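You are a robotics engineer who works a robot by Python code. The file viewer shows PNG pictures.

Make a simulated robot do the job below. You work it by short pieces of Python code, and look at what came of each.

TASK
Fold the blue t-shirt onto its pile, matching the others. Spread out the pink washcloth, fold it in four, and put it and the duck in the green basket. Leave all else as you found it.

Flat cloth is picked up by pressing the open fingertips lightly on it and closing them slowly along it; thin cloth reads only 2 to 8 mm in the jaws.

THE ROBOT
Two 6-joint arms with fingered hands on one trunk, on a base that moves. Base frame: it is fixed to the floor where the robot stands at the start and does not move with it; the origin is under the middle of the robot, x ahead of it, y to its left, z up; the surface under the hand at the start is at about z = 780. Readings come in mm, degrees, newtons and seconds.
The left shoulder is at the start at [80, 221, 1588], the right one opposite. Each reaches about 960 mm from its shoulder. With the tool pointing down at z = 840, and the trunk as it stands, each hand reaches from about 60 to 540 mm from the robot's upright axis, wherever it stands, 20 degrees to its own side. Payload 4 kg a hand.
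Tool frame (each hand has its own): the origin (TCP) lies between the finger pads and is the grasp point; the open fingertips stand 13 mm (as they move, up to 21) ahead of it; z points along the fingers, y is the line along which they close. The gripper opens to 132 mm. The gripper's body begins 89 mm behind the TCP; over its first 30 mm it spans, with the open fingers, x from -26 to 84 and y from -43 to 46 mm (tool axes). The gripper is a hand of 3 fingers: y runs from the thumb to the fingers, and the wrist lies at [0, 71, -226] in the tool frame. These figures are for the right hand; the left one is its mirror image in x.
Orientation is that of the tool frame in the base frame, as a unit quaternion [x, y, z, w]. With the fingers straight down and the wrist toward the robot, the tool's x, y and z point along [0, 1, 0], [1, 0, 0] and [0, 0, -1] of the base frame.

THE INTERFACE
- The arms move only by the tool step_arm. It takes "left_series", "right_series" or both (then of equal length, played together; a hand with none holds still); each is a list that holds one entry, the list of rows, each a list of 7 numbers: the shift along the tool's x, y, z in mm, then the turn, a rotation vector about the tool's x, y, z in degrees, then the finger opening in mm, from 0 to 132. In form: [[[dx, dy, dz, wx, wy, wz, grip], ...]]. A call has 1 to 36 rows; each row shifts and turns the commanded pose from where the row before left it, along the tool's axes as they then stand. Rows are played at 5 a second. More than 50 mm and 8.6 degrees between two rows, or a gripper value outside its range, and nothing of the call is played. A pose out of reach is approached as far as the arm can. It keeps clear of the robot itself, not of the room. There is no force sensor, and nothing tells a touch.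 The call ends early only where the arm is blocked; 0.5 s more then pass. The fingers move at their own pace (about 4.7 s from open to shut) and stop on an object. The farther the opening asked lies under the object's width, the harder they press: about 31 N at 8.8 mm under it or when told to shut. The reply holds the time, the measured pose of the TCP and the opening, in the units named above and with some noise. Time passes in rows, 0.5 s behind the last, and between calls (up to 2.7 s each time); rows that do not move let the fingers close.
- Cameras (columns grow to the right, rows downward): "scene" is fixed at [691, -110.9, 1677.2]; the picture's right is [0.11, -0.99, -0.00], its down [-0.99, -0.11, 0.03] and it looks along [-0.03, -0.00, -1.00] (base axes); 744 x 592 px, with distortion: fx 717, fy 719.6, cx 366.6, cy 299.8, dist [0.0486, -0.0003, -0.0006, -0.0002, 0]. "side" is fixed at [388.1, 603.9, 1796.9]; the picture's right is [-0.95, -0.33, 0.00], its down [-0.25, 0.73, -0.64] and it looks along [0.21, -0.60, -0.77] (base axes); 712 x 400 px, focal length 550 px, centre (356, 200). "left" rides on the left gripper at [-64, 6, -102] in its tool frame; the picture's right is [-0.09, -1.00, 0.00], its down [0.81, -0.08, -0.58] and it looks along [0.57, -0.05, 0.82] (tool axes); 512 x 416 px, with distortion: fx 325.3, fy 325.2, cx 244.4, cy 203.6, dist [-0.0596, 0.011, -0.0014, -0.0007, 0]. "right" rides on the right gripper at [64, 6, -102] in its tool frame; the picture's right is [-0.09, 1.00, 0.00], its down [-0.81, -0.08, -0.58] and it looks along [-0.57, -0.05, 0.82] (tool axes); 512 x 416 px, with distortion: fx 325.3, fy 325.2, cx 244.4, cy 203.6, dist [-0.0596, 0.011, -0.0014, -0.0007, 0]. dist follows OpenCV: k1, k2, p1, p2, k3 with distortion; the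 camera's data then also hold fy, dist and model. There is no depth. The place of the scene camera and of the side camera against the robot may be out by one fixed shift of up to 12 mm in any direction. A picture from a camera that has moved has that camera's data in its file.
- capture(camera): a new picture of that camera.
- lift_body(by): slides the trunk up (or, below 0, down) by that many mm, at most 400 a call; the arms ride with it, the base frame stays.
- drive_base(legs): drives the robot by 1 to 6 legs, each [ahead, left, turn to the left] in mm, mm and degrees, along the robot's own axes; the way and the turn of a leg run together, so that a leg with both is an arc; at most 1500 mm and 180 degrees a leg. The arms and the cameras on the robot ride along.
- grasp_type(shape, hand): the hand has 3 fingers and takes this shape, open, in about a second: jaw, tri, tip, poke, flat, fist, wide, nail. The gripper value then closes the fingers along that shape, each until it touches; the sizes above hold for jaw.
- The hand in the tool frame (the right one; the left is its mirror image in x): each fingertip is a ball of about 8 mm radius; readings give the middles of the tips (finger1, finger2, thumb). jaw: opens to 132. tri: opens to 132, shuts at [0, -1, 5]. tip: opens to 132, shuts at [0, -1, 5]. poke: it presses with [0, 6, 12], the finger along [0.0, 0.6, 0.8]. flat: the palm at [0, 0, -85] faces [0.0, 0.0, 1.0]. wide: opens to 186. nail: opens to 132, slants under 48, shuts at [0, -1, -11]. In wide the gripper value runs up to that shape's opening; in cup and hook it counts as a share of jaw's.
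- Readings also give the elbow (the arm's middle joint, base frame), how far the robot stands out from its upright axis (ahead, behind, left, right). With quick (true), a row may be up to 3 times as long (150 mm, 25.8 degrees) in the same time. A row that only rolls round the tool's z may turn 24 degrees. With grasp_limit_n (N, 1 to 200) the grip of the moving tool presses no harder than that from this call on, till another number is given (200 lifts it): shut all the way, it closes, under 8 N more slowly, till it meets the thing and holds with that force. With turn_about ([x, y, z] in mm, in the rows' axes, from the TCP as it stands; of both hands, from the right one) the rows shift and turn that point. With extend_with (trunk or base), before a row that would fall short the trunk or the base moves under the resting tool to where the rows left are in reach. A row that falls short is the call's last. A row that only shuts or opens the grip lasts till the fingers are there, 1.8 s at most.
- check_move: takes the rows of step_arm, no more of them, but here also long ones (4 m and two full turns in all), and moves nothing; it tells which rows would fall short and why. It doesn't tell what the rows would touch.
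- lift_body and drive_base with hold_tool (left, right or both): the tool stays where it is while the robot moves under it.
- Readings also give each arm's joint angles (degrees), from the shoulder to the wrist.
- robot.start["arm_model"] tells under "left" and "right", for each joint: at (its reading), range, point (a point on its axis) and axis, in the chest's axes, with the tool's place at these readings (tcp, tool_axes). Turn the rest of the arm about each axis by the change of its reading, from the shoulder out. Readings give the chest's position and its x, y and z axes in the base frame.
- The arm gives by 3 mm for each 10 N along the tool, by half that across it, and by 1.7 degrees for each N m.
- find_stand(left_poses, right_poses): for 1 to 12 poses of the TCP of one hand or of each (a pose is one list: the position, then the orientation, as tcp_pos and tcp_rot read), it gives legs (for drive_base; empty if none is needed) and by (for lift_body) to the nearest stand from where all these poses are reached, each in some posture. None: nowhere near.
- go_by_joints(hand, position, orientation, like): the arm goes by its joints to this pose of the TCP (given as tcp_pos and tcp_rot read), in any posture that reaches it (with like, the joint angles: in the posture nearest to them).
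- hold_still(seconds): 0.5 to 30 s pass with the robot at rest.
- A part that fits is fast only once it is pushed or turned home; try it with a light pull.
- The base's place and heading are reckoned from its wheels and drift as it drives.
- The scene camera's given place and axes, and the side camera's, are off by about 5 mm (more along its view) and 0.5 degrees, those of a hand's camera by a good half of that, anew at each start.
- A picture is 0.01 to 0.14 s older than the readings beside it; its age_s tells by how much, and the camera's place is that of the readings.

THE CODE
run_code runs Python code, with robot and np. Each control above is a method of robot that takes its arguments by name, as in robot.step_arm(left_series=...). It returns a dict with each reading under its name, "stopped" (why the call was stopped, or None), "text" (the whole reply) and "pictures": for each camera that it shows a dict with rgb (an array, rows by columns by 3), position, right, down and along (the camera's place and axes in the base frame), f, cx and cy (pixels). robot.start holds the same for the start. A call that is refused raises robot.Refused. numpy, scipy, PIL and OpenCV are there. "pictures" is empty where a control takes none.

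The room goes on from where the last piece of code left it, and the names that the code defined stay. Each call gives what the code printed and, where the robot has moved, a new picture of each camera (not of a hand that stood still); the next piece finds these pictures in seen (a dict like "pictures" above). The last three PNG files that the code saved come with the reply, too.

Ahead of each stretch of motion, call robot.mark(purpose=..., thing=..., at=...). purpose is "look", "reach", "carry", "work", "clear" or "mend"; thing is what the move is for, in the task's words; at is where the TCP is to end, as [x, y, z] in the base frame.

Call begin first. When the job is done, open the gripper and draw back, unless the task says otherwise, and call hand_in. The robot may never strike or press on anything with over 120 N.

Request:
begin()

```text
The code runs in /workdir/runs/start0.
clock: 0.0
left_tcp_pos: [478.7, 109.9, 895.7]
left_tcp_rot: [0.707, 0.707, 0.0, 0.0]
left_width: 131.9
left_shape: jaw
left_fingertips: [[-11.8, 73.3, 4.6], [12.0, 74.7, 4.8], [0.5, -74.9, 3.5]]
left_joint angles: [-13.3, 19.0, 0.0, 56.5, 9.3, -114.3, 14.1]
left_elbow: [234.0, 184.0, 1245.0]
right_tcp_pos: [470.3, -317.1, 894.5]
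right_tcp_rot: [0.707, 0.707, 0.001, -0.001]
right_width: 131.9
right_shape: jaw
right_fingertips: [[12.4, 73.6, 5.2], [-11.5, 74.2, 4.4], [0.8, -76.0, 4.0]]
right_joint angles: [11.8, 16.8, 0.0, 59.6, -8.3, -115.4, -12.8]
right_elbow: [222.0, -250.0, 1239.0]
trunk travel left (down, up): [-840.0, 0.0]
robot x, y, heading: [3.2, -0.5, 0.0]
stands out: [610.0, 290.0, 310.0, 360.0]
chest position: [4.1, -0.8, 1587.4]
chest axes: [[1.0, 0.0, -0.0026], [0.0, 1.0, 0.0005], [0.0026, -0.0005, 1.0]]
at 0 s; pictures: scene, right, left, side
```

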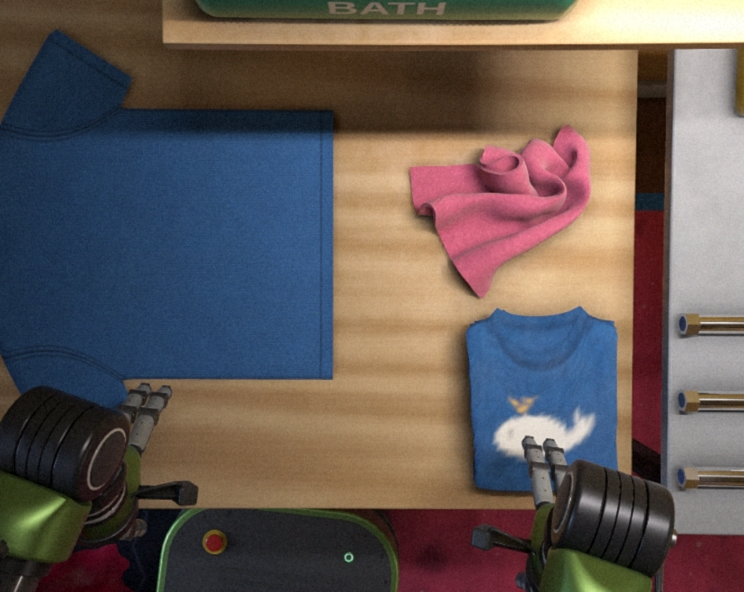

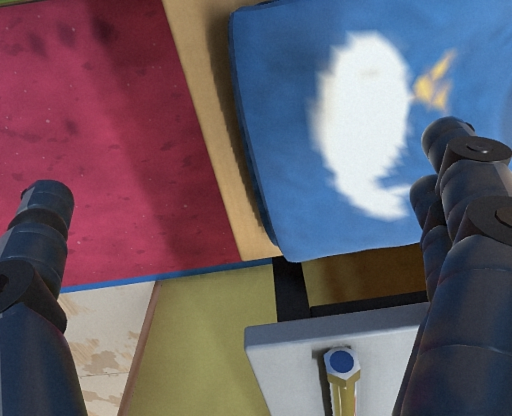

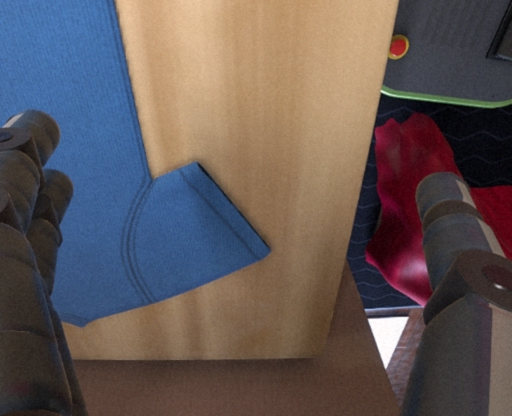

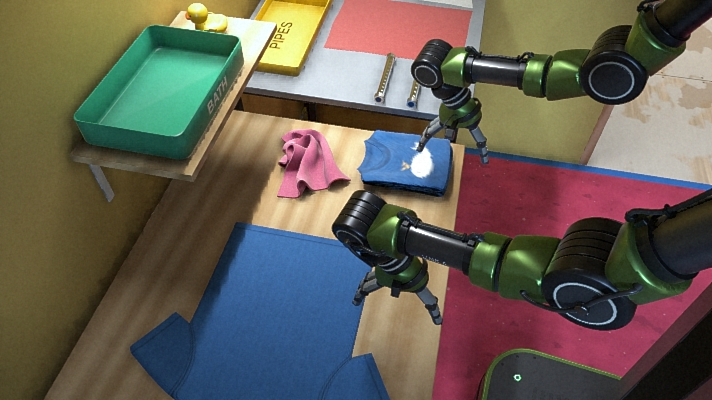

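```python
import numpy as np, os, json
print(os.getcwd(), os.listdir('.'))
print(robot.start.keys())
for k,v in robot.start.items():
    if k not in ('pictures','text'): print(k, v)
for k,p in robot.start['pictures'].items():
    print(k, {a:(b if a!='rgb' else b.shape) for a,b in p.items()})
print([m for m in dir(robot) if not m.startswith('_')])
```

```text
/workdir/runs/start0 ['now.json', '.link', '.new', '.mark', '.shown', 'printed.txt', 'pics']
dict_keys(['stopped', 'text', 'clock', 'left_tcp_pos', 'left_tcp_rot', 'left_width', 'left_shape', 'left_fingertips', 'left_joint angles', 'left_elbow', 'right_tcp_pos', 'right_tcp_rot', 'right_width', 'right_shape', 'right_fingertips', 'right_joint angles', 'right_elbow', 'trunk travel left (down, up)', 'robot x, y, heading', 'stands out', 'chest position', 'chest axes', 'pictures', 'arm_model'])
stopped None
clock 0.0
left_tcp_pos [478.7, 109.9, 895.7]
left_tcp_rot [0.707, 0.707, 0.0, 0.0]
left_width 131.9
left_shape jaw
left_fingertips [[-11.8, 73.3, 4.6], [12.0, 74.7, 4.8], [0.5, -74.9, 3.5]]
left_joint angles [-13.3, 19.0, 0.0, 56.5, 9.3, -114.3, 14.1]
left_elbow [234.0, 184.0, 1245.0]
right_tcp_pos [470.3, -317.1, 894.5]
right_tcp_rot [0.707, 0.707, 0.001, -0.001]
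right_width 131.9
right_shape jaw
right_fingertips [[12.4, 73.6, 5.2], [-11.5, 74.2, 4.4], [0.8, -76.0, 4.0]]
right_joint angles [11.8, 16.8, 0.0, 59.6, -8.3, -115.4, -12.8]
right_elbow [222.0, -250.0, 1239.0]
trunk travel left (down, up) [-840.0, 0.0]
robot x, y, heading [3.2, -0.5, 0.0]
stands out [610.0, 290.0, 310.0, 360.0]
chest position [4.1, -0.8, 1587.4]
chest axes [[1.0, 0.0, -0.0026], [0.0, 1.0, 0.0005], [0.0026, -0.0005, 1.0]]
arm_model {'left': {'at': [-13.32, 19.01, 0.0, 56.46, 9.32, -114.3, 14.13], 'range': [[-107.0, 107.0], [-66.0, 124.0], [0.0, 0.0], [2.0, 147.0], [-164.0, 164.0], [-115.0, 115.0], [-172.0, 172.0]], 'point': [[75.6, 221.7, 103.8], [75.9, 221.6, 0.2], [111.8, 213.1, -106.0], [230.5, 185.1, -341.5], [324.5, 162.8, -405.5], [543.7, 110.9, -463.2], [499.0, 110.9, -517.1]], 'axis': [[-0.0026, 0.0005, 1.0], [-0.2305, -0.9731, -0.0001], [0.0, 0.0, 0.0], [-0.2305, -0.9731, -0.0001], [-0.9426, 0.2232, 0.2483], [-0.1883, -0.9695, 0.1567], [0.6393, 0.0002, 0.769]], 'slides': [False, False, False, False, False, False, False], 'tcp': [474.1, 110.8, -689.2], 'tool_axes': [[0.0005, 1.0, -0.0007], [1.0, -0.0005, 0.0046], [0.0046, -0.0007, -1.0]]}, 'right': {'at': [11.8, 16.78, 0.0, 59.56, -8.34, -115.35, -12.76], 'range': [[-107.0, 107.0], [-66.0, 124.0], [0.0, 0.0], [2.0, 147.0], [-164.0, 164.0], [-115.0, 115.0], [-172.0, 172.0]], 'point': [[75.6, -220.0, 104.1], [75.9, -220.0, 0.4], [108.0, -226.7, -107.2], [218.4, -249.8, -347.2], [313.8, -269.7, -409.7], [535.2, -316.0, -464.0], [490.5, -316.0, -517.8]], 'axis': [[0.0026, -0.0005, -1.0], [-0.2046, -0.9789, 0.0], [0.0, 0.0, 0.0], [-0.2046, -0.9789, 0.0], [0.9518, -0.1989, -0.2335], [-0.1692, -0.9754, 0.1411], [-0.6387, -0.0005, -0.7695]], 'slides': [False, False, False, False, False, False, False], 'tcp':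 [465.7, -316.0, -690.0], 'tool_axes': [[-0.0007, 1.0, 0.0], [1.0, 0.0007, 0.0053], [0.0053, 0.0, -1.0]]}}
scene {'position': array([ 691. , -110.9, 1677.2]), 'right': array([ 0.1131, -0.9936, -0.0036]), 'down': array([-0.993 , -0.1132,  0.0326]), 'along': array([-3.280e-02, -1.000e-04, -9.995e-01]), 'f': 717.0, 'cx': 366.6, 'cy': 299.8, 'fy': 719.6, 'dist': array([ 0.0486, -0.0003, -0.0006, -0.0002,  0.    ]), 'model': 'radial', 'age_s': 0.03, 'rgb': (592, 744, 3)}
right {'position': array([ 476. , -253. ,  995.9]), 'right': array([ 9.959e-01, -9.070e-02,  1.000e-04]), 'down': array([-0.0743, -0.8156,  0.5738]), 'along': array([-0.052 , -0.5714, -0.819 ]), 'f': 325.3, 'cx': 244.4, 'cy': 203.6, 'fy': 325.2, 'dist': array([-0.0596,  0.011 , -0.0014, -0.0007,  0.    ]), 'model': 'radial', 'age_s': 0.043, 'rgb': (416, 512, 3)}
left {'position': array([484.2,  46.6, 998.4]), 'right': array([-9.956e-01, -9.340e-02,  5.000e-04]), 'down': array([-0.0761,  0.8141,  0.5758]), 'along': array([-0.0542,  0.5733, -0.8175]), 'f': 325.3, 'cx': 244.4, 'cy': 203.6, 'fy': 325.2, 'dist': array([-0.0596,  0.011 , -0.0014, -0.0007,  0.    ]), 'model': 'radial', 'age_s': 0.032, 'rgb': (416, 512, 3)}
side {'position': array([ 388.1,  603.9, 1796.9]), 'right': array([-0.9454, -0.3258,  0.    ]), 'down': array([-0.2509,  0.7279, -0.6381]), 'along': array([ 0.2079, -0.6033, -0.7699]), 'f': 549.5, 'cx': 356.0, 'cy': 200.0, 'age_s': 0.054, 'rgb': (400, 712, 3)}
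['Refused', 'start']
at 0 s; pictures: none, as the robot has not moved
```

```python
import cv2
from PIL import Image
from scipy.spatial.transform import Rotation as R
def Kd(p):
    K=np.array([[p['f'],0,p['cx']],[0,p.get('fy',p['f']),p['cy']],[0,0,1.]])
    d=np.array(p.get('dist',np.zeros(5)),float)
    return K,d
def Rc(p): 
    M=np.array([p['right'],p['down'],p['along']],float)
    U,_,Vt=np.linalg.svd(M); return U@Vt
def proj(p,X):
    X=np.asarray(X,float).reshape(-1,3)
    K,d=Kd(p); c=(X-p['position'])@Rc(p).T
    x=c[:,0]/c[:,2]; y=c[:,1]/c[:,2]; r2=x*x+y*y
    k=1+d[0]*r2+d[1]*r2**2+d[4]*r2**3
    xd=x*k+2*d[2]*x*y+d[3]*(r2+2*x*x); yd=y*k+d[2]*(r2+2*y*y)+2*d[3]*x*y
    uv=np.stack([K[0,0]*xd+K[0,2],K[1,1]*yd+K[1,2]],1)
    uv[(c[:,2]<=1)|(r2>2.5)]=-1e4
    return uv
def ray(p,uv):
    K,d=Kd(p)
    n=cv2.undistortPoints(np.array(uv,float).reshape(-1,1,2),K,d).reshape(-1,2)
    v=np.c_[n,np.ones(len(n))]@Rc(p)
    return v/np.linalg.norm(v,axis=1,keepdims=True)
def unproj(p,uv,z):
    v=ray(p,uv); t=(z-p['position'][2])/v[:,2]
    return p['position']+v*t[:,None]
def tri(obs):
    A=np.zeros((3,3));b=np.zeros(3)
    for p,uv in obs:
        v=ray(p,[uv])[0];M=np.eye(3)-np.outer(v,v);A+=M;b+=M@p['position']
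    X=np.linalg.solve(A,b)
    return X,[np.round(proj(p,X)[0]-np.array(uv),1) for p,uv in obs]
def ortho(p,z,xr=(330,1100),yr=(-520,560),s=1.0,grid=True,name=None):
    xs=np.arange(xr[1],xr[0],-1/s); ys=np.arange(yr[1],yr[0],-1/s)
    Y,X=np.meshgrid(ys,xs)
    uv=proj(p,np.stack([X.ravel(),Y.ravel(),np.full(X.size,z)],1)).astype(np.float32)
    im=cv2.remap(p['rgb'],uv[:,0].reshape(X.shape),uv[:,1].reshape(X.shape),cv2.INTER_CUBIC)
    im=np.ascontiguousarray(im)
    if grid:
        ov=im.copy()
        step=100 if s<1.5 else 50
        for x in range(int(np.ceil(xr[0]/step))*step,int(xr[1]),step):
            r=int((xr[1]-x)*s); cv2.line(ov,(0,r),(im.shape[1],r),(255,255,255),1)
        for y in range(int(np.ceil(yr[0]/step))*step,int(yr[1]),step):
            c=int((yr[1]-y)*s); cv2.line(ov,(c,0),(c,im.shape[0]),(255,255,255),1)
        im=cv2.addWeighted(ov,0.3,im,0.7,0)
        for x in range(int(np.ceil(xr[0]/step))*step,int(xr[1]),step):
            r=int((xr[1]-x)*s); cv2.putText(im,str(x),(2,r-2),0,0.4,(255,255,0),1)
        for y in range(int(np.ceil(yr[0]/step))*step,int(yr[1]),step):
            c=int((yr[1]-y)*s); cv2.putText(im,str(y),(c+2,12),0,0.4,(255,255,0),1)
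    if name: Image.fromarray(im).save(name)
    return im
def crop(p,box,s=4,name=None,gamma=1.0):
    im=p['rgb'][box[1]:box[3],box[0]:box[2]]
    if gamma!=1: im=(255*(im/255.)**gamma).astype(np.uint8)
    im=cv2.resize(im,None,fx=s,fy=s,interpolation=cv2.INTER_CUBIC)
    if name: Image.fromarray(im).save(name)
    return im
P0=robot.start['pictures']
ortho(P0['scene'],780,name='o_scene.png')
ortho(P0['side'],780,name='o_side.png')
crop(P0['side'],(40,0,480,230),3,'side_c.png')
```

```text
at 0 s; pictures: o_scene.png, o_side.png, side_c.png
```

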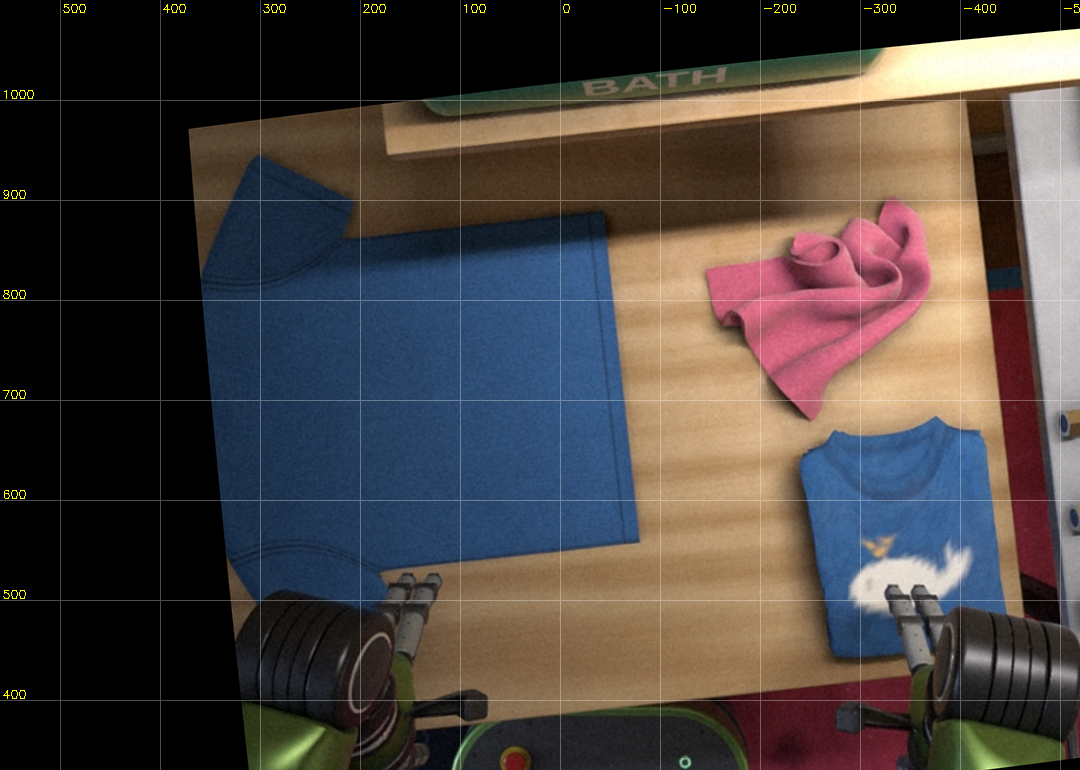

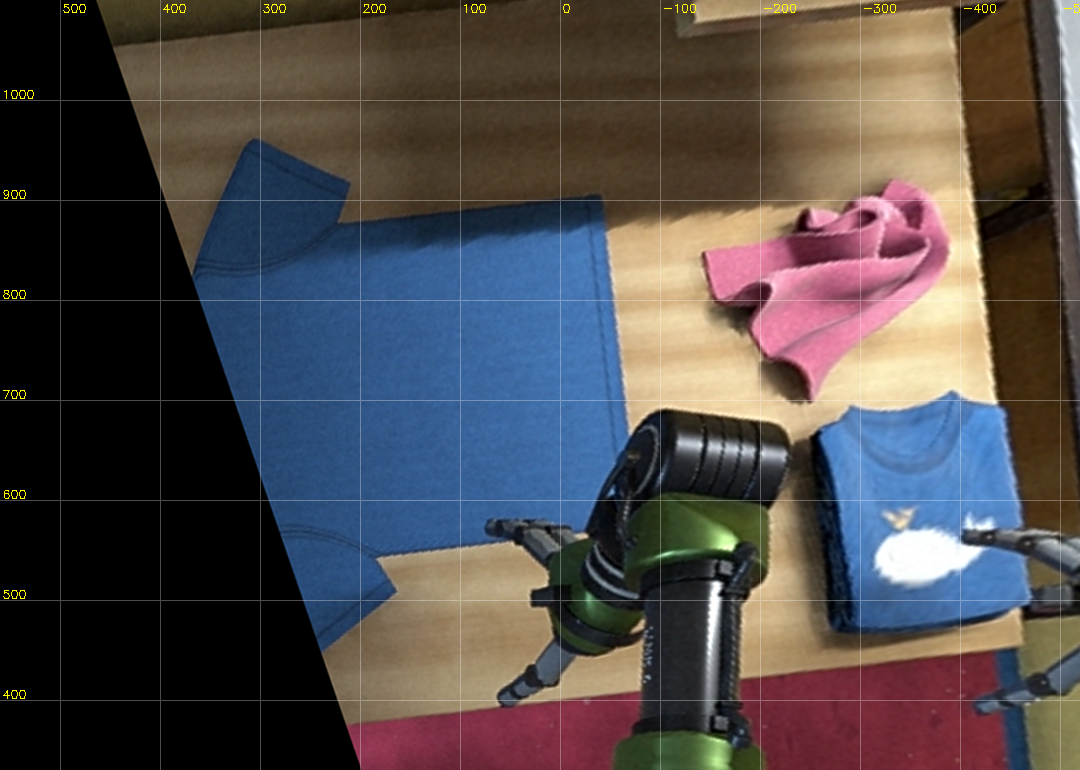

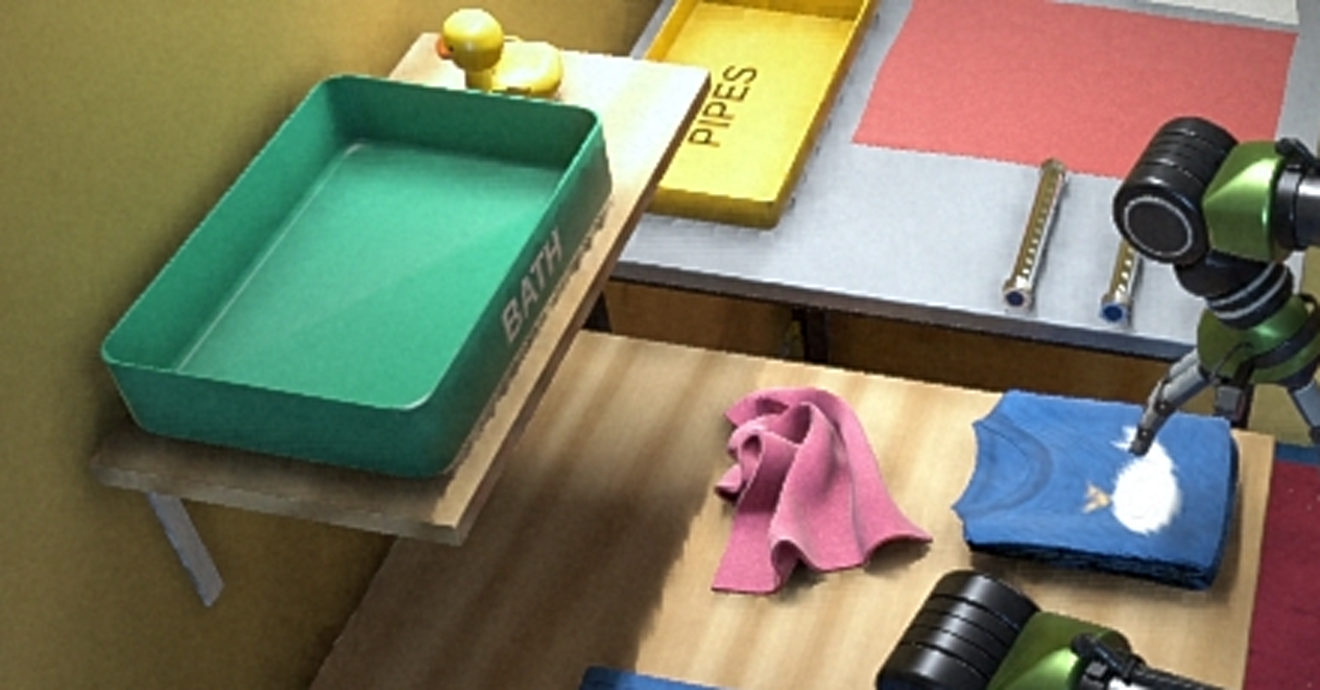

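```python
crop(P0['scene'],(390,100,660,520),3,'c1.png',0.8)
a=ortho(P0['left'],780,xr=(330,1000),yr=(-50,560),s=1.4,name='c2.png')
crop(P0['side'],(260,110,480,220),6,'c3.png',0.6)
```

```text
at 0 s; pictures: c1.png, c2.png, c3.png
```

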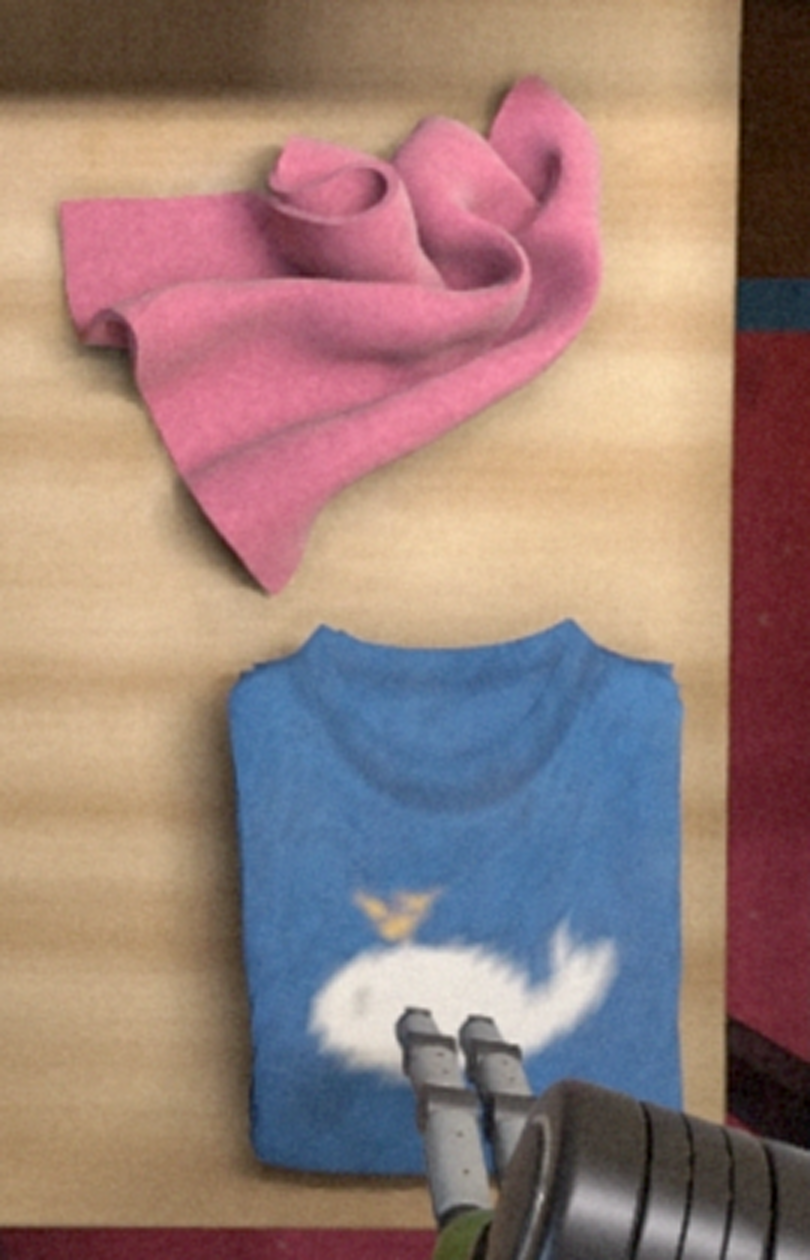

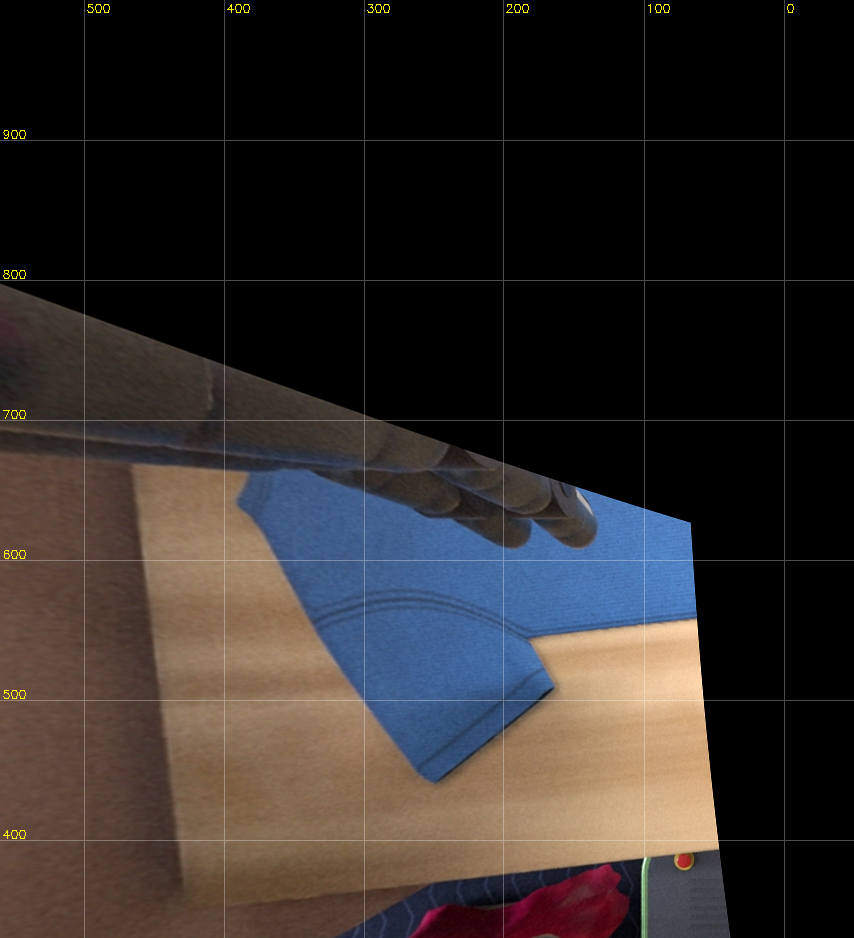

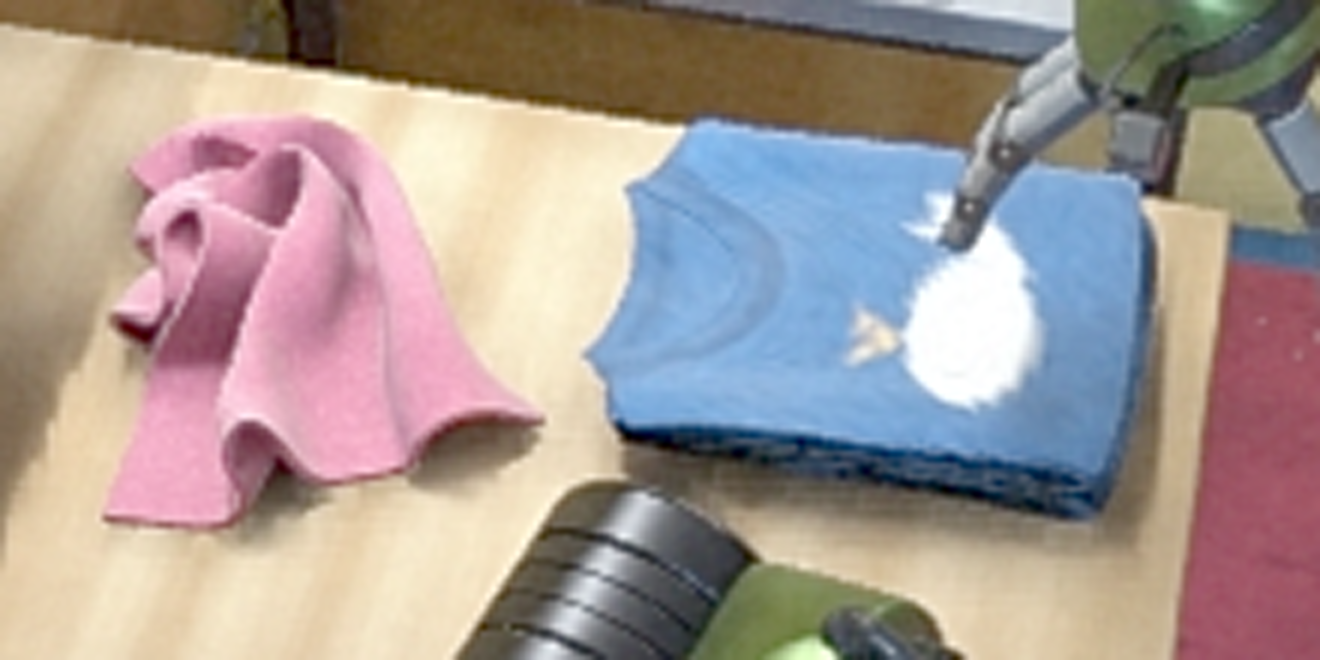

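```python
def tips_world(r,h):
    Rm=R.from_quat(r[h+'_tcp_rot']).as_matrix()
    return np.array(r[h+'_tcp_pos'])+np.array(r[h+'_fingertips'])@Rm.T
S=robot.start
def mark_pts(p,X,box,s,gamma=0.7):
    im=crop(p,box,s,None,gamma).copy()
    for uv in proj(p,X):
        c=((uv[0]-box[0]+0.5)*s-0.5,(uv[1]-box[1]+0.5)*s-0.5)
        cv2.circle(im,(int(c[0]),int(c[1])),3,(255,0,0),-1)
    return im
T=np.r_[tips_world(S,'left'),tips_world(S,'right')]
print(T); print(proj(P0['scene'],T)); print(proj(P0['side'],T))
a=mark_pts(P0['scene'],T,(100,370,220,570),5); b=mark_pts(P0['scene'],T,(460,370,580,570),5)
Image.fromarray(np.hstack([a,b])).save('c1.png')
a=mark_pts(P0['side'],T,(340,240,460,340),5); b=mark_pts(P0['side'],T,(390,90,510,190),5)
Image.fromarray(np.hstack([a,b])).save('c2.png')
crop(P0['scene'],(140,0,744,140),2,'c3.png',0.8)
```

```text
[[ 552.           98.1         891.1       ]
 [ 553.4         121.9         890.9       ]
 [ 403.8         110.4         892.2       ]
 [ 543.9        -304.6853396   889.33509853]
 [ 544.5        -328.58750705  890.06748585]
 [ 394.3        -316.28868781  890.50227908]]
[[165.59989522 380.93443566]
 [144.05602325 377.23372585]
 [139.24615668 514.18198135]
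 [528.94890944 429.51361551]
 [550.88854066 431.67389904]
 [524.00648242 566.09472675]]
[[361.21137521 289.43307525]
 [356.40455542 299.83787078]
 [436.38853415 317.96240522]
 [419.8829274  147.89022426]
 [422.26031124 140.79858844]
 [484.77422629 159.26713344]]
at 0 s; pictures: c1.png, c2.png, c3.png
```

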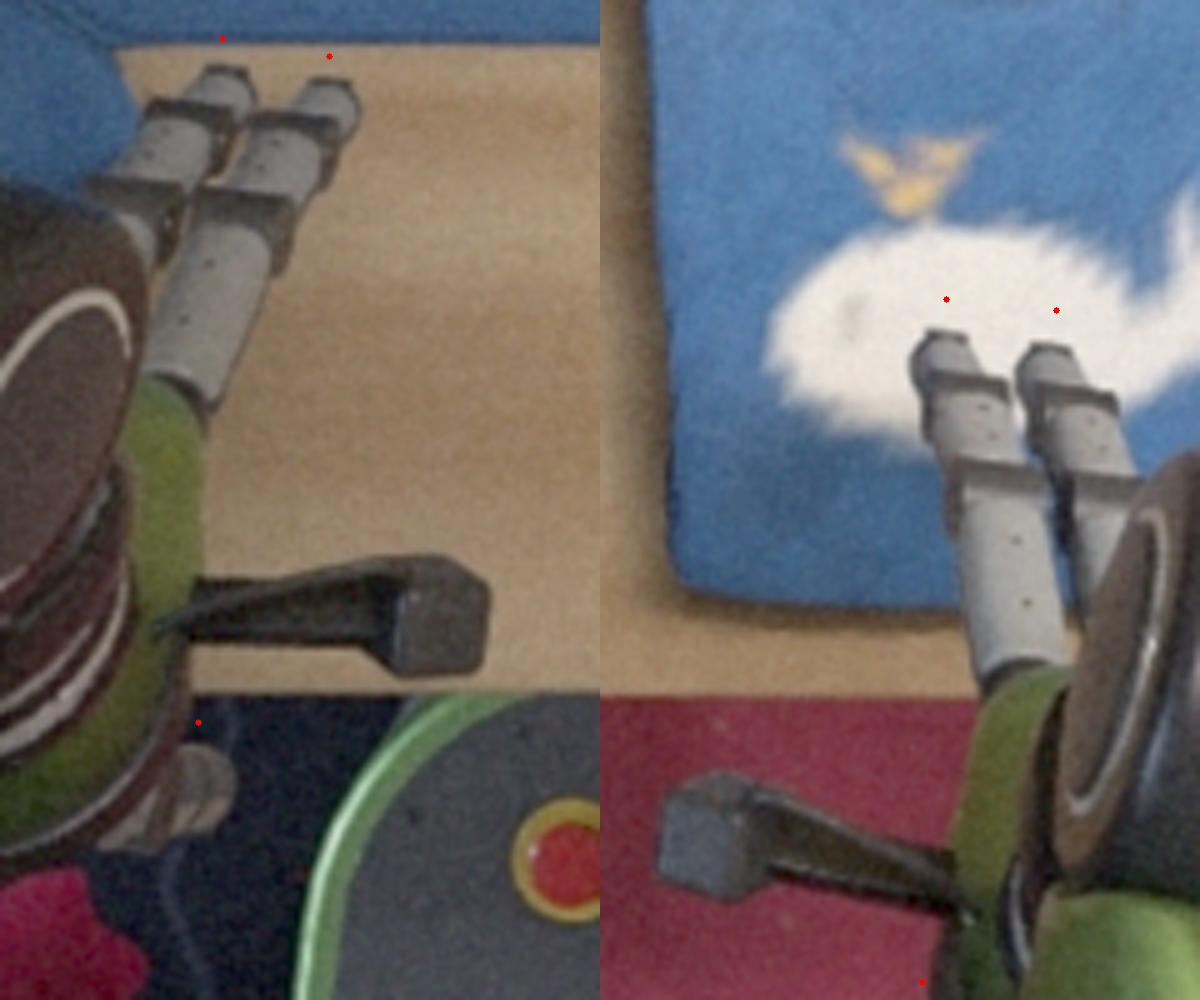

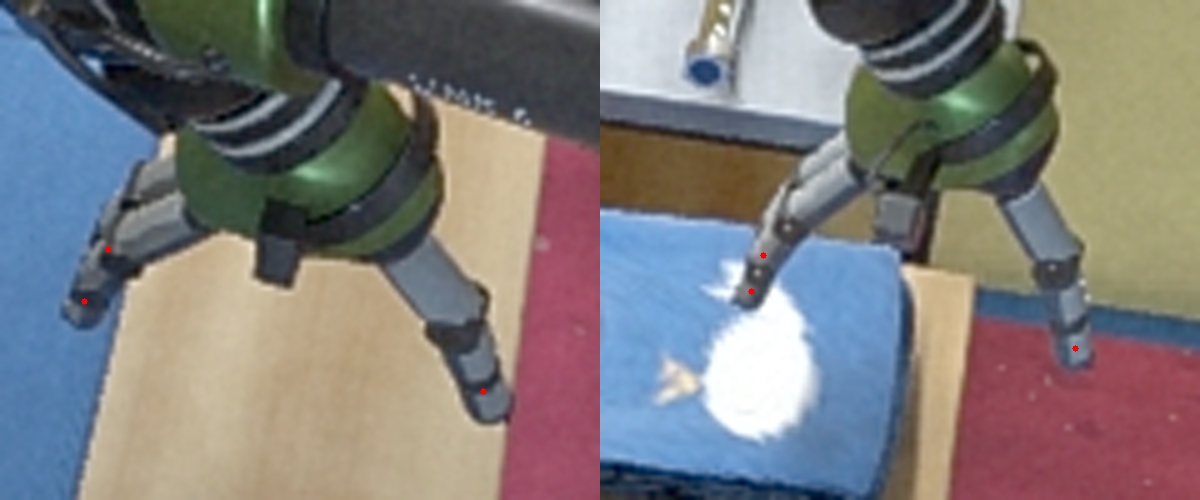

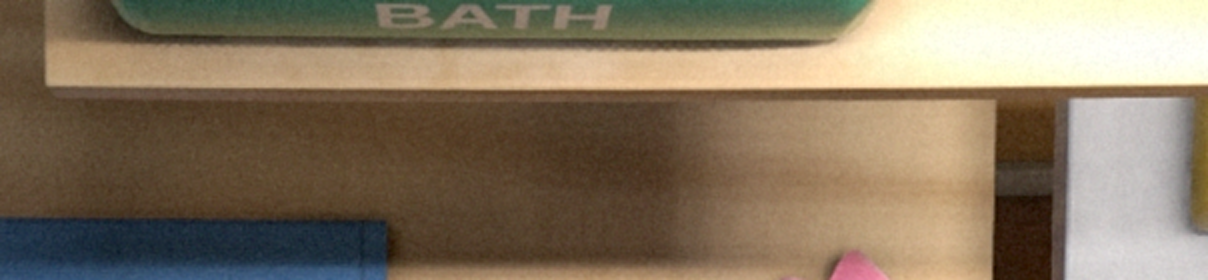

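```python
def patches(items,r=12,s=10,name='c1.png',cols=5,gamma=0.7):
    out=[]
    for p,uv,lab in items:
        u,v=uv
        M=np.array([[s,0,-(u-r)*s],[0,s,-(v-r)*s]],float)
        im=cv2.warpAffine((255*(p['rgb']/255.)**gamma).astype(np.uint8),M,(2*r*s,2*r*s),flags=cv2.INTER_CUBIC)
        cv2.drawMarker(im,(r*s,r*s),(255,0,0),cv2.MARKER_CROSS,12,1)
        cv2.putText(im,lab,(3,14),0,0.45,(255,255,255),1)
        out.append(im)
    while len(out)%cols: out.append(np.zeros_like(out[0]))
    Image.fromarray(np.vstack([np.hstack(out[i:i+cols]) for i in range(0,len(out),cols)])).save(name)
C={'armN':{'scene':(122,379),'left':(152,180),'side':(352,356)},
'cuffN_lo':{'left':(198,162),'side':(371,353)},
'hemF':{'scene':(333,111),'side':(236,222)},
'cuffF_hi':{'scene':(55,30),'side':(130,347)},
'cuffF_lo':{'scene':(133,78),'side':(176,312)},
'armF':{'scene':(123,108),'side':(190,323)},
'tabFR':{'right':(243,261),'side':(464,145)},
'shelfFL':{'scene':(163,43),'side':(192,175)},
'colL':{'scene':(498,308),'side':(357,169)},
'colR':{'scene':(580,306),'side':(364,141)},
'wA':{'scene':(410,167),'side':(277,196)},
'wB':{'scene':(481,298),'side':(350,180)}}
patches([(P0[c],uv,k+' '+c) for k,d in C.items() for c,uv in d.items()])
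```

```text
at 0 s; pictures: c1.png
```

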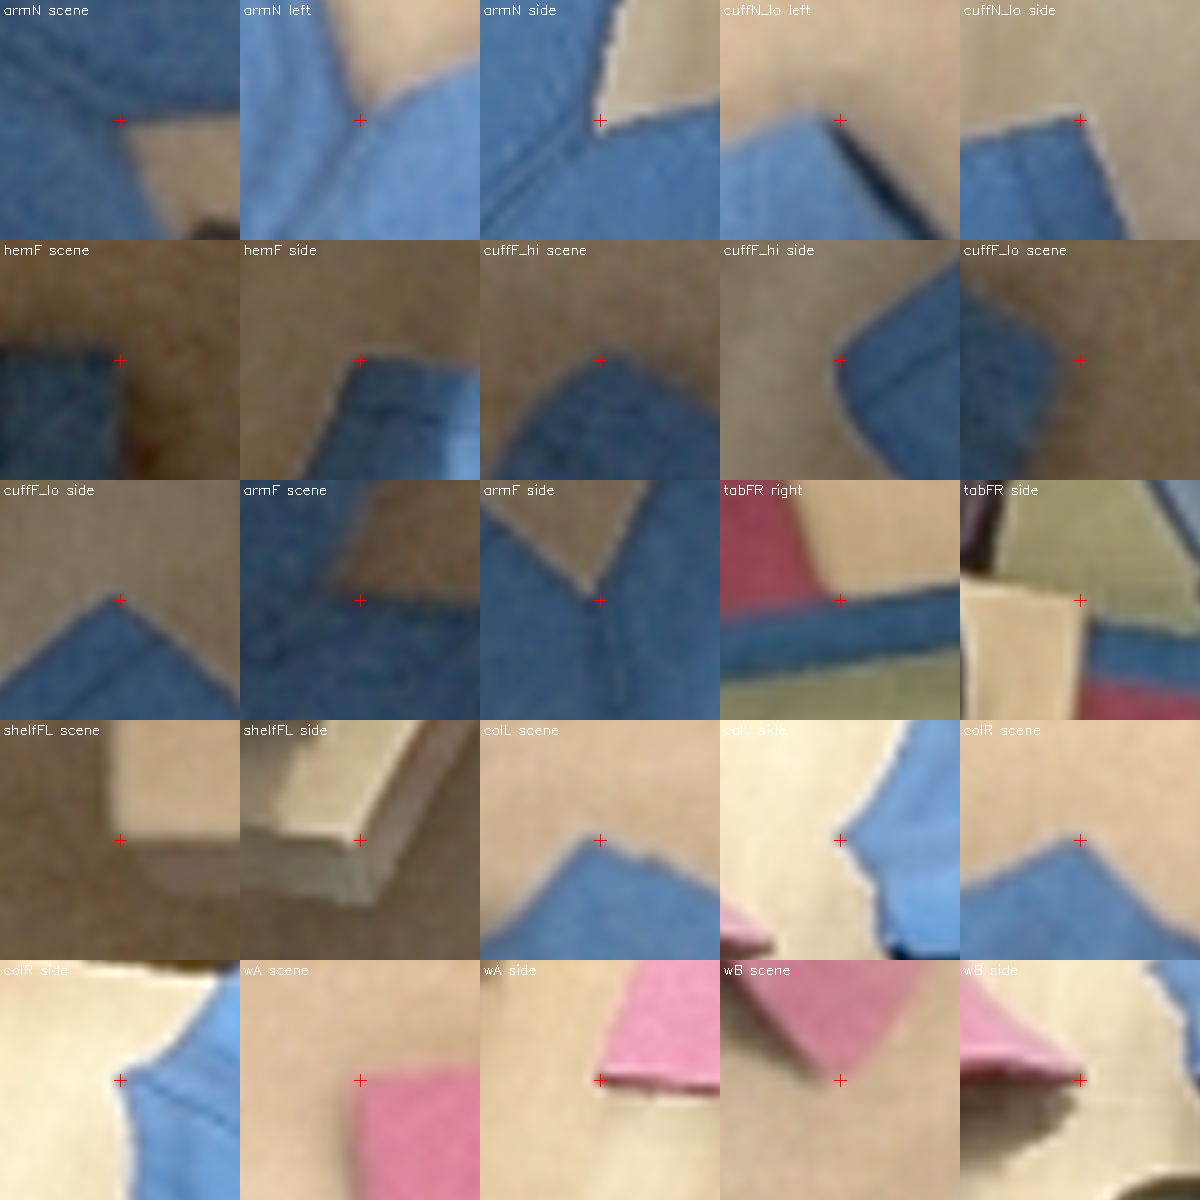

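```python
from scipy.optimize import least_squares
C={'armN':{'scene':(121.7,379.3),'left':(152.2,180),'side':(351.2,357.6)},
'cuffN_lo':{'left':(196,160.5),'side':(371.3,352.3)},
'hemF':{'scene':(333,109.7),'side':(235.7,221.2)},
'cuffF_hi':{'scene':(55.2,28.5),'side':(128.8,346.5)},
'cuffF_lo':{'scene':(131.8,77.3),'side':(175.6,311)},
'armF':{'scene':(119,107.5),'side':(189.2,322.8)},
'tabFR':{'right':(241.8,260.7),'side':(465,145)},
'shelfFL':{'scene':(162.2,42.8),'side':(191.3,175.6)},
'shelfFLb':{'scene':(167,48.4),'side':(193.3,181.3)},
'colL':{'scene':(497,307.2),'side':(357,169)},
'colR':{'scene':(580,305.3),'side':(364,140.6)},
'wA':{'scene':(409.6,166.5),'side':(276.8,196)},
'wB':{'scene':(481,298.5),'side':(350.2,179.8)}}
known=[('scene',T[0],(165.6,391.0)),('scene',T[1],(145.0,388.2)),('scene',T[2],(139.2,526)),('scene',T[3],(528.2,441.6)),('scene',T[4],(549.0,444.0)),
('side',T[1],(355.6,302.0)),('side',T[2],(437.4,320)),('side',T[3],(419.2,148.6)),('side',T[5],(484.6,160.2))]
cams=['scene','side','left','right']
def corr(p,x):
    q=dict(p); M=Rc(p)@R.from_rotvec(np.radians(x[3:6])).as_matrix().T
    q['position']=p['position']+x[:3]; q['right'],q['down'],q['along']=M; return q
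keys=list(C)
X0=np.array([tri([(P0[c],uv) for c,uv in C[k].items()])[0] for k in keys])
flat=['armN','hemF','cuffF_hi','cuffF_lo','armF']
def res(x):
    cs={c:corr(P0[c],x[6*i:6*i+6]) for i,c in enumerate(cams)}
    sh=x[24:27]; zt=x[27]; X=x[28:].reshape(-1,3); r=[]
    for i,c in enumerate(cams):
        if i<2: r+=list((x[6*i:6*i+3]-sh)/4)+list(x[6*i+3:6*i+6]/0.35)
        else: r+=list(x[6*i:6*i+3]/2)+list(x[6*i+3:6*i+6]/0.2)
    r+=list(sh/6); r.append((zt-780)/4)
    for k,Xk in zip(keys,X):
        for c,uv in C[k].items(): r+=list((proj(cs[c],Xk)[0]-uv)/0.7)
        if k in flat: r.append((Xk[2]-zt-3)/1.5)
        if k=='tabFR': r.append((Xk[2]-zt)/0.5)
    for c,Xk,uv in known: r+=list((proj(cs[c],Xk)[0]-uv)/1.2)
    return np.array(r)
sol=least_squares(res,np.r_[np.zeros(27),780,X0.ravel()])
x=sol.x; np.set_printoptions(precision=1,suppress=True,linewidth=160)
print(sol.cost, x[:24].reshape(4,6), x[24:28])
CORR={c:x[6*i:6*i+6] for i,c in enumerate(cams)}
for k,Xk in zip(keys,x[28:].reshape(-1,3)): print(k,Xk)
def fix(P,c): return corr(P[c],CORR[c]) if c in('scene','side') else P[c]
sc=fix(P0,'scene'); sd=fix(P0,'side')
e=unproj(sc,[(200,508),(400,508.5),(480,508.7)],780);print(e, np.degrees(np.arctan2(e[2,0]-e[0,0],e[0,1]-e[2,1])))
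e=unproj(sc,[(121.7,379.3),(333,379),(333,109.7),(119,107.5)],783);print(e)
print(np.degrees(np.arctan2(e[1,0]-e[0,0],e[0,1]-e[1,1])),np.degrees(np.arctan2(e[2,1]-e[1,1],e[2,0]-e[1,0])))
```

```text
6.303649462963849 [[ 9.3 -0.   2.8  0.1 -0.3  0.1]
 [ 5.5 -3.  -1.1 -0.1  0.3 -0.1]
 [-0.9  0.7  0.2  0.   0.   0. ]
 [-0.5  0.1 -0.1  0.   0.  -0. ]] [  6.1  -1.3   0.7 781.1]
armN [541.8 182.7 783.5]
cuffN_lo [508.  161.4 785.9]
hemF [903.3 -41.6 784.1]
cuffF_hi [959.1 304.9 784.7]
cuffF_lo [912.8 207.6 784.8]
armF [874.6 220.3 783.8]
tabFR [ 453.4 -466.4  781.1]
shelfFL [ 873.5   80.9 1079.5]
shelfFLb [ 873.5   81.2 1064.8]
colL [ 685.1 -268.2  807.9]
colR [ 699.1 -366.7  809.6]
wA [ 845.5 -143.9  782.3]
wB [ 693.8 -251.2  783.5]
[[ 391.5   68.6  780. ]
 [ 419.5 -181.7  780. ]
 [ 431.2 -281.7  780. ]] 6.469739367807331
[[541.7 182.8 783. ]
 [572.1 -79.3 783. ]
 [903.5 -41.5 783. ]
 [874.8 220.5 783. ]]
6.603081914873524 6.494579636796764
at 0 s; pictures: none, as the robot has not moved
```

```python
TH=6.5
RT=R.from_euler('z',TH,degrees=True).as_matrix()   # table -> base
def t2b(p): return np.asarray(p,float)@RT.T
def b2t(p): return np.asarray(p,float)@RT
for k,Xk in zip(keys,x[28:].reshape(-1,3)): print(k,b2t(Xk))
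lf=corr(P0['left'],CORR['left']); rt=corr(P0['right'],CORR['right'])
print('hemN',b2t(unproj(sc,[(333,379)],783)))
print('left cam: cuffN_hi, collar tip, shoulder seam, table corner',b2t(unproj(lf,[(271,251),(81,326),(153,302),(313,358),(100,360)],783)))
print('pile',b2t(unproj(sc,[(466.5,333),(617,333),(474,485),(617,460),(475,490),(530,491)],808)))
print('table right edge',b2t(unproj(sc,[(637,60),(632,450)],781)))
print('table back',b2t(unproj(sd,[(46,398),(160,196)],781)))
print('shelf',b2t(unproj(sd,[(191.3,175.6),(276.5,23),(70,154),(181,11)],1080)))
for zz in (1140,1150,1160): print('basket rim',zz,b2t(unproj(sd,[(73,122),(180,138),(243,36),(148,23)],zz)))
print('basket bottom',b2t(unproj(sd,[(85,143),(186,159)],1080)), b2t(unproj(sc,[(215,17),(560,20)],1080)))
print('duck',b2t(unproj(sd,[(215,23)],1105)),b2t(unproj(sd,[(197,13)],1140)))
for zz in (250,300,350): print('base',zz,unproj(sc,[(158,580),(399,580),(290,508),(215,541),(349,557)],zz))
print(tri([(sc,(349,557)),(sd,(517,377))]))
print(tri([(sc,(215,541)),(lf,(398,46))]))
def orthoT(p,z,ur=(380,1100),vr=(-560,440),s=1.0,name=None,gamma=1.0,step=None):
    q=dict(p); q['position']=b2t(p['position'])
    for k in('right','down','along'): q[k]=b2t(p[k])
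    if gamma!=1: q['rgb']=(255*(p['rgb']/255.)**gamma).astype(np.uint8)
    return ortho(q,z,ur,vr,s,True,name)
a=orthoT(sc,783,name='c1.png',gamma=0.8,s=1.2)
crop(P0['left'],(0,150,512,416),2.4,'c2.png',0.7);
crop(P0['side'],(430,200,712,400),4,'c3.png',0.6);
```

```text
armN [559.  120.2 783.5]
cuffN_lo [523.  102.9 785.9]
hemF [ 892.7 -143.6  784.1]
cuffF_hi [987.4 194.4 784.7]
cuffF_lo [930.4 103.  784.8]
armF [893.9 119.9 783.8]
tabFR [ 397.7 -514.7  781.1]
shelfFL [ 877.   -18.5 1079.5]
shelfFLb [ 877.1  -18.2 1064.8]
colL [ 650.4 -344.   807.9]
colR [ 653.1 -443.4  809.6]
wA [ 823.8 -238.7  782.3]
wB [ 660.9 -328.2  783.5]
hemN [[ 559.4 -143.5  783. ]]
left cam: cuffN_hi, collar tip, shoulder seam, table corner [[465.2 197.3 783. ]
 [677.7 311.5 783. ]
 [586.2 268.3 783. ]
 [406.9 383.  783. ]
 [677.2 385.1 783. ]]
pile [[ 619.2 -307.2  808. ]
 [ 619.7 -488.5  808. ]
 [ 434.3 -317.   808. ]
 [ 466.  -489.6  808. ]
 [ 428.2 -318.2  808. ]
 [ 427.5 -385.   808. ]]
table right edge [[ 952.  -516.6  781. ]
 [ 472.  -517.4  781. ]]
table back [[1090.4  318.3  781. ]
 [1098.4 -178.   781. ]]
shelf [[ 877.1  -18.1 1080. ]
 [ 876.3 -504.1 1080. ]
 [1112.1  -19.2 1080. ]
 [1110.9 -501.8 1080. ]]
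basket rim 1140 [[1094.3  -43.  1140. ]
 [ 895.5  -46.8 1140. ]
 [ 893.9 -355.  1140. ]
 [1104.9 -355.2 1140. ]]
basket rim 1150 [[1084.7  -33.9 1150. ]
 [ 888.9  -37.7 1150. ]
 [ 887.3 -341.1 1150. ]
 [1095.1 -341.4 1150. ]]
basket rim 1160 [[1075.   -24.8 1160. ]
 [ 882.2  -28.5 1160. ]
 [ 880.7 -327.3 1160. ]
 [1085.2 -327.5 1160. ]]
basket bottom [[1100.5  -50.8 1080. ]
 [ 902.5  -53.6 1080. ]] [[ 897.8  -62.1 1080. ]
 [ 895.2 -344.8 1080. ]]
duck [[ 994.8 -436.8 1105. ]] [[1019.6 -413.8 1140. ]]
base 250 [[  58.2  240.7  250. ]
 [ 112.2 -237.8  250. ]
 [ 229.7   -4.4  250. ]
 [ 147.5  137.   250. ]
 [ 146.  -133.1  250. ]]
base 300 [[  80.6  228.4  300. ]
 [ 132.8 -233.4  300. ]
 [ 246.2   -8.1  300. ]
 [ 166.9  128.3  300. ]
 [ 165.4 -132.3  300. ]]
base 350 [[ 103.1  216.1  350. ]
 [ 153.3 -228.9  350. ]
 [ 262.6  -11.9  350. ]
 [ 186.2  119.6  350. ]
 [ 184.8 -131.5  350. ]]
(array([ 149.3, -133. ,  259.1]), [array([0. , 0.1]), array([-0.1,  0. ])])
(array([175.4, 124.1, 320.6]), [array([ 0.4, -0.3]), array([0.2, 0.4])])
at 0 s; pictures: c1.png, c2.png, c3.png
```

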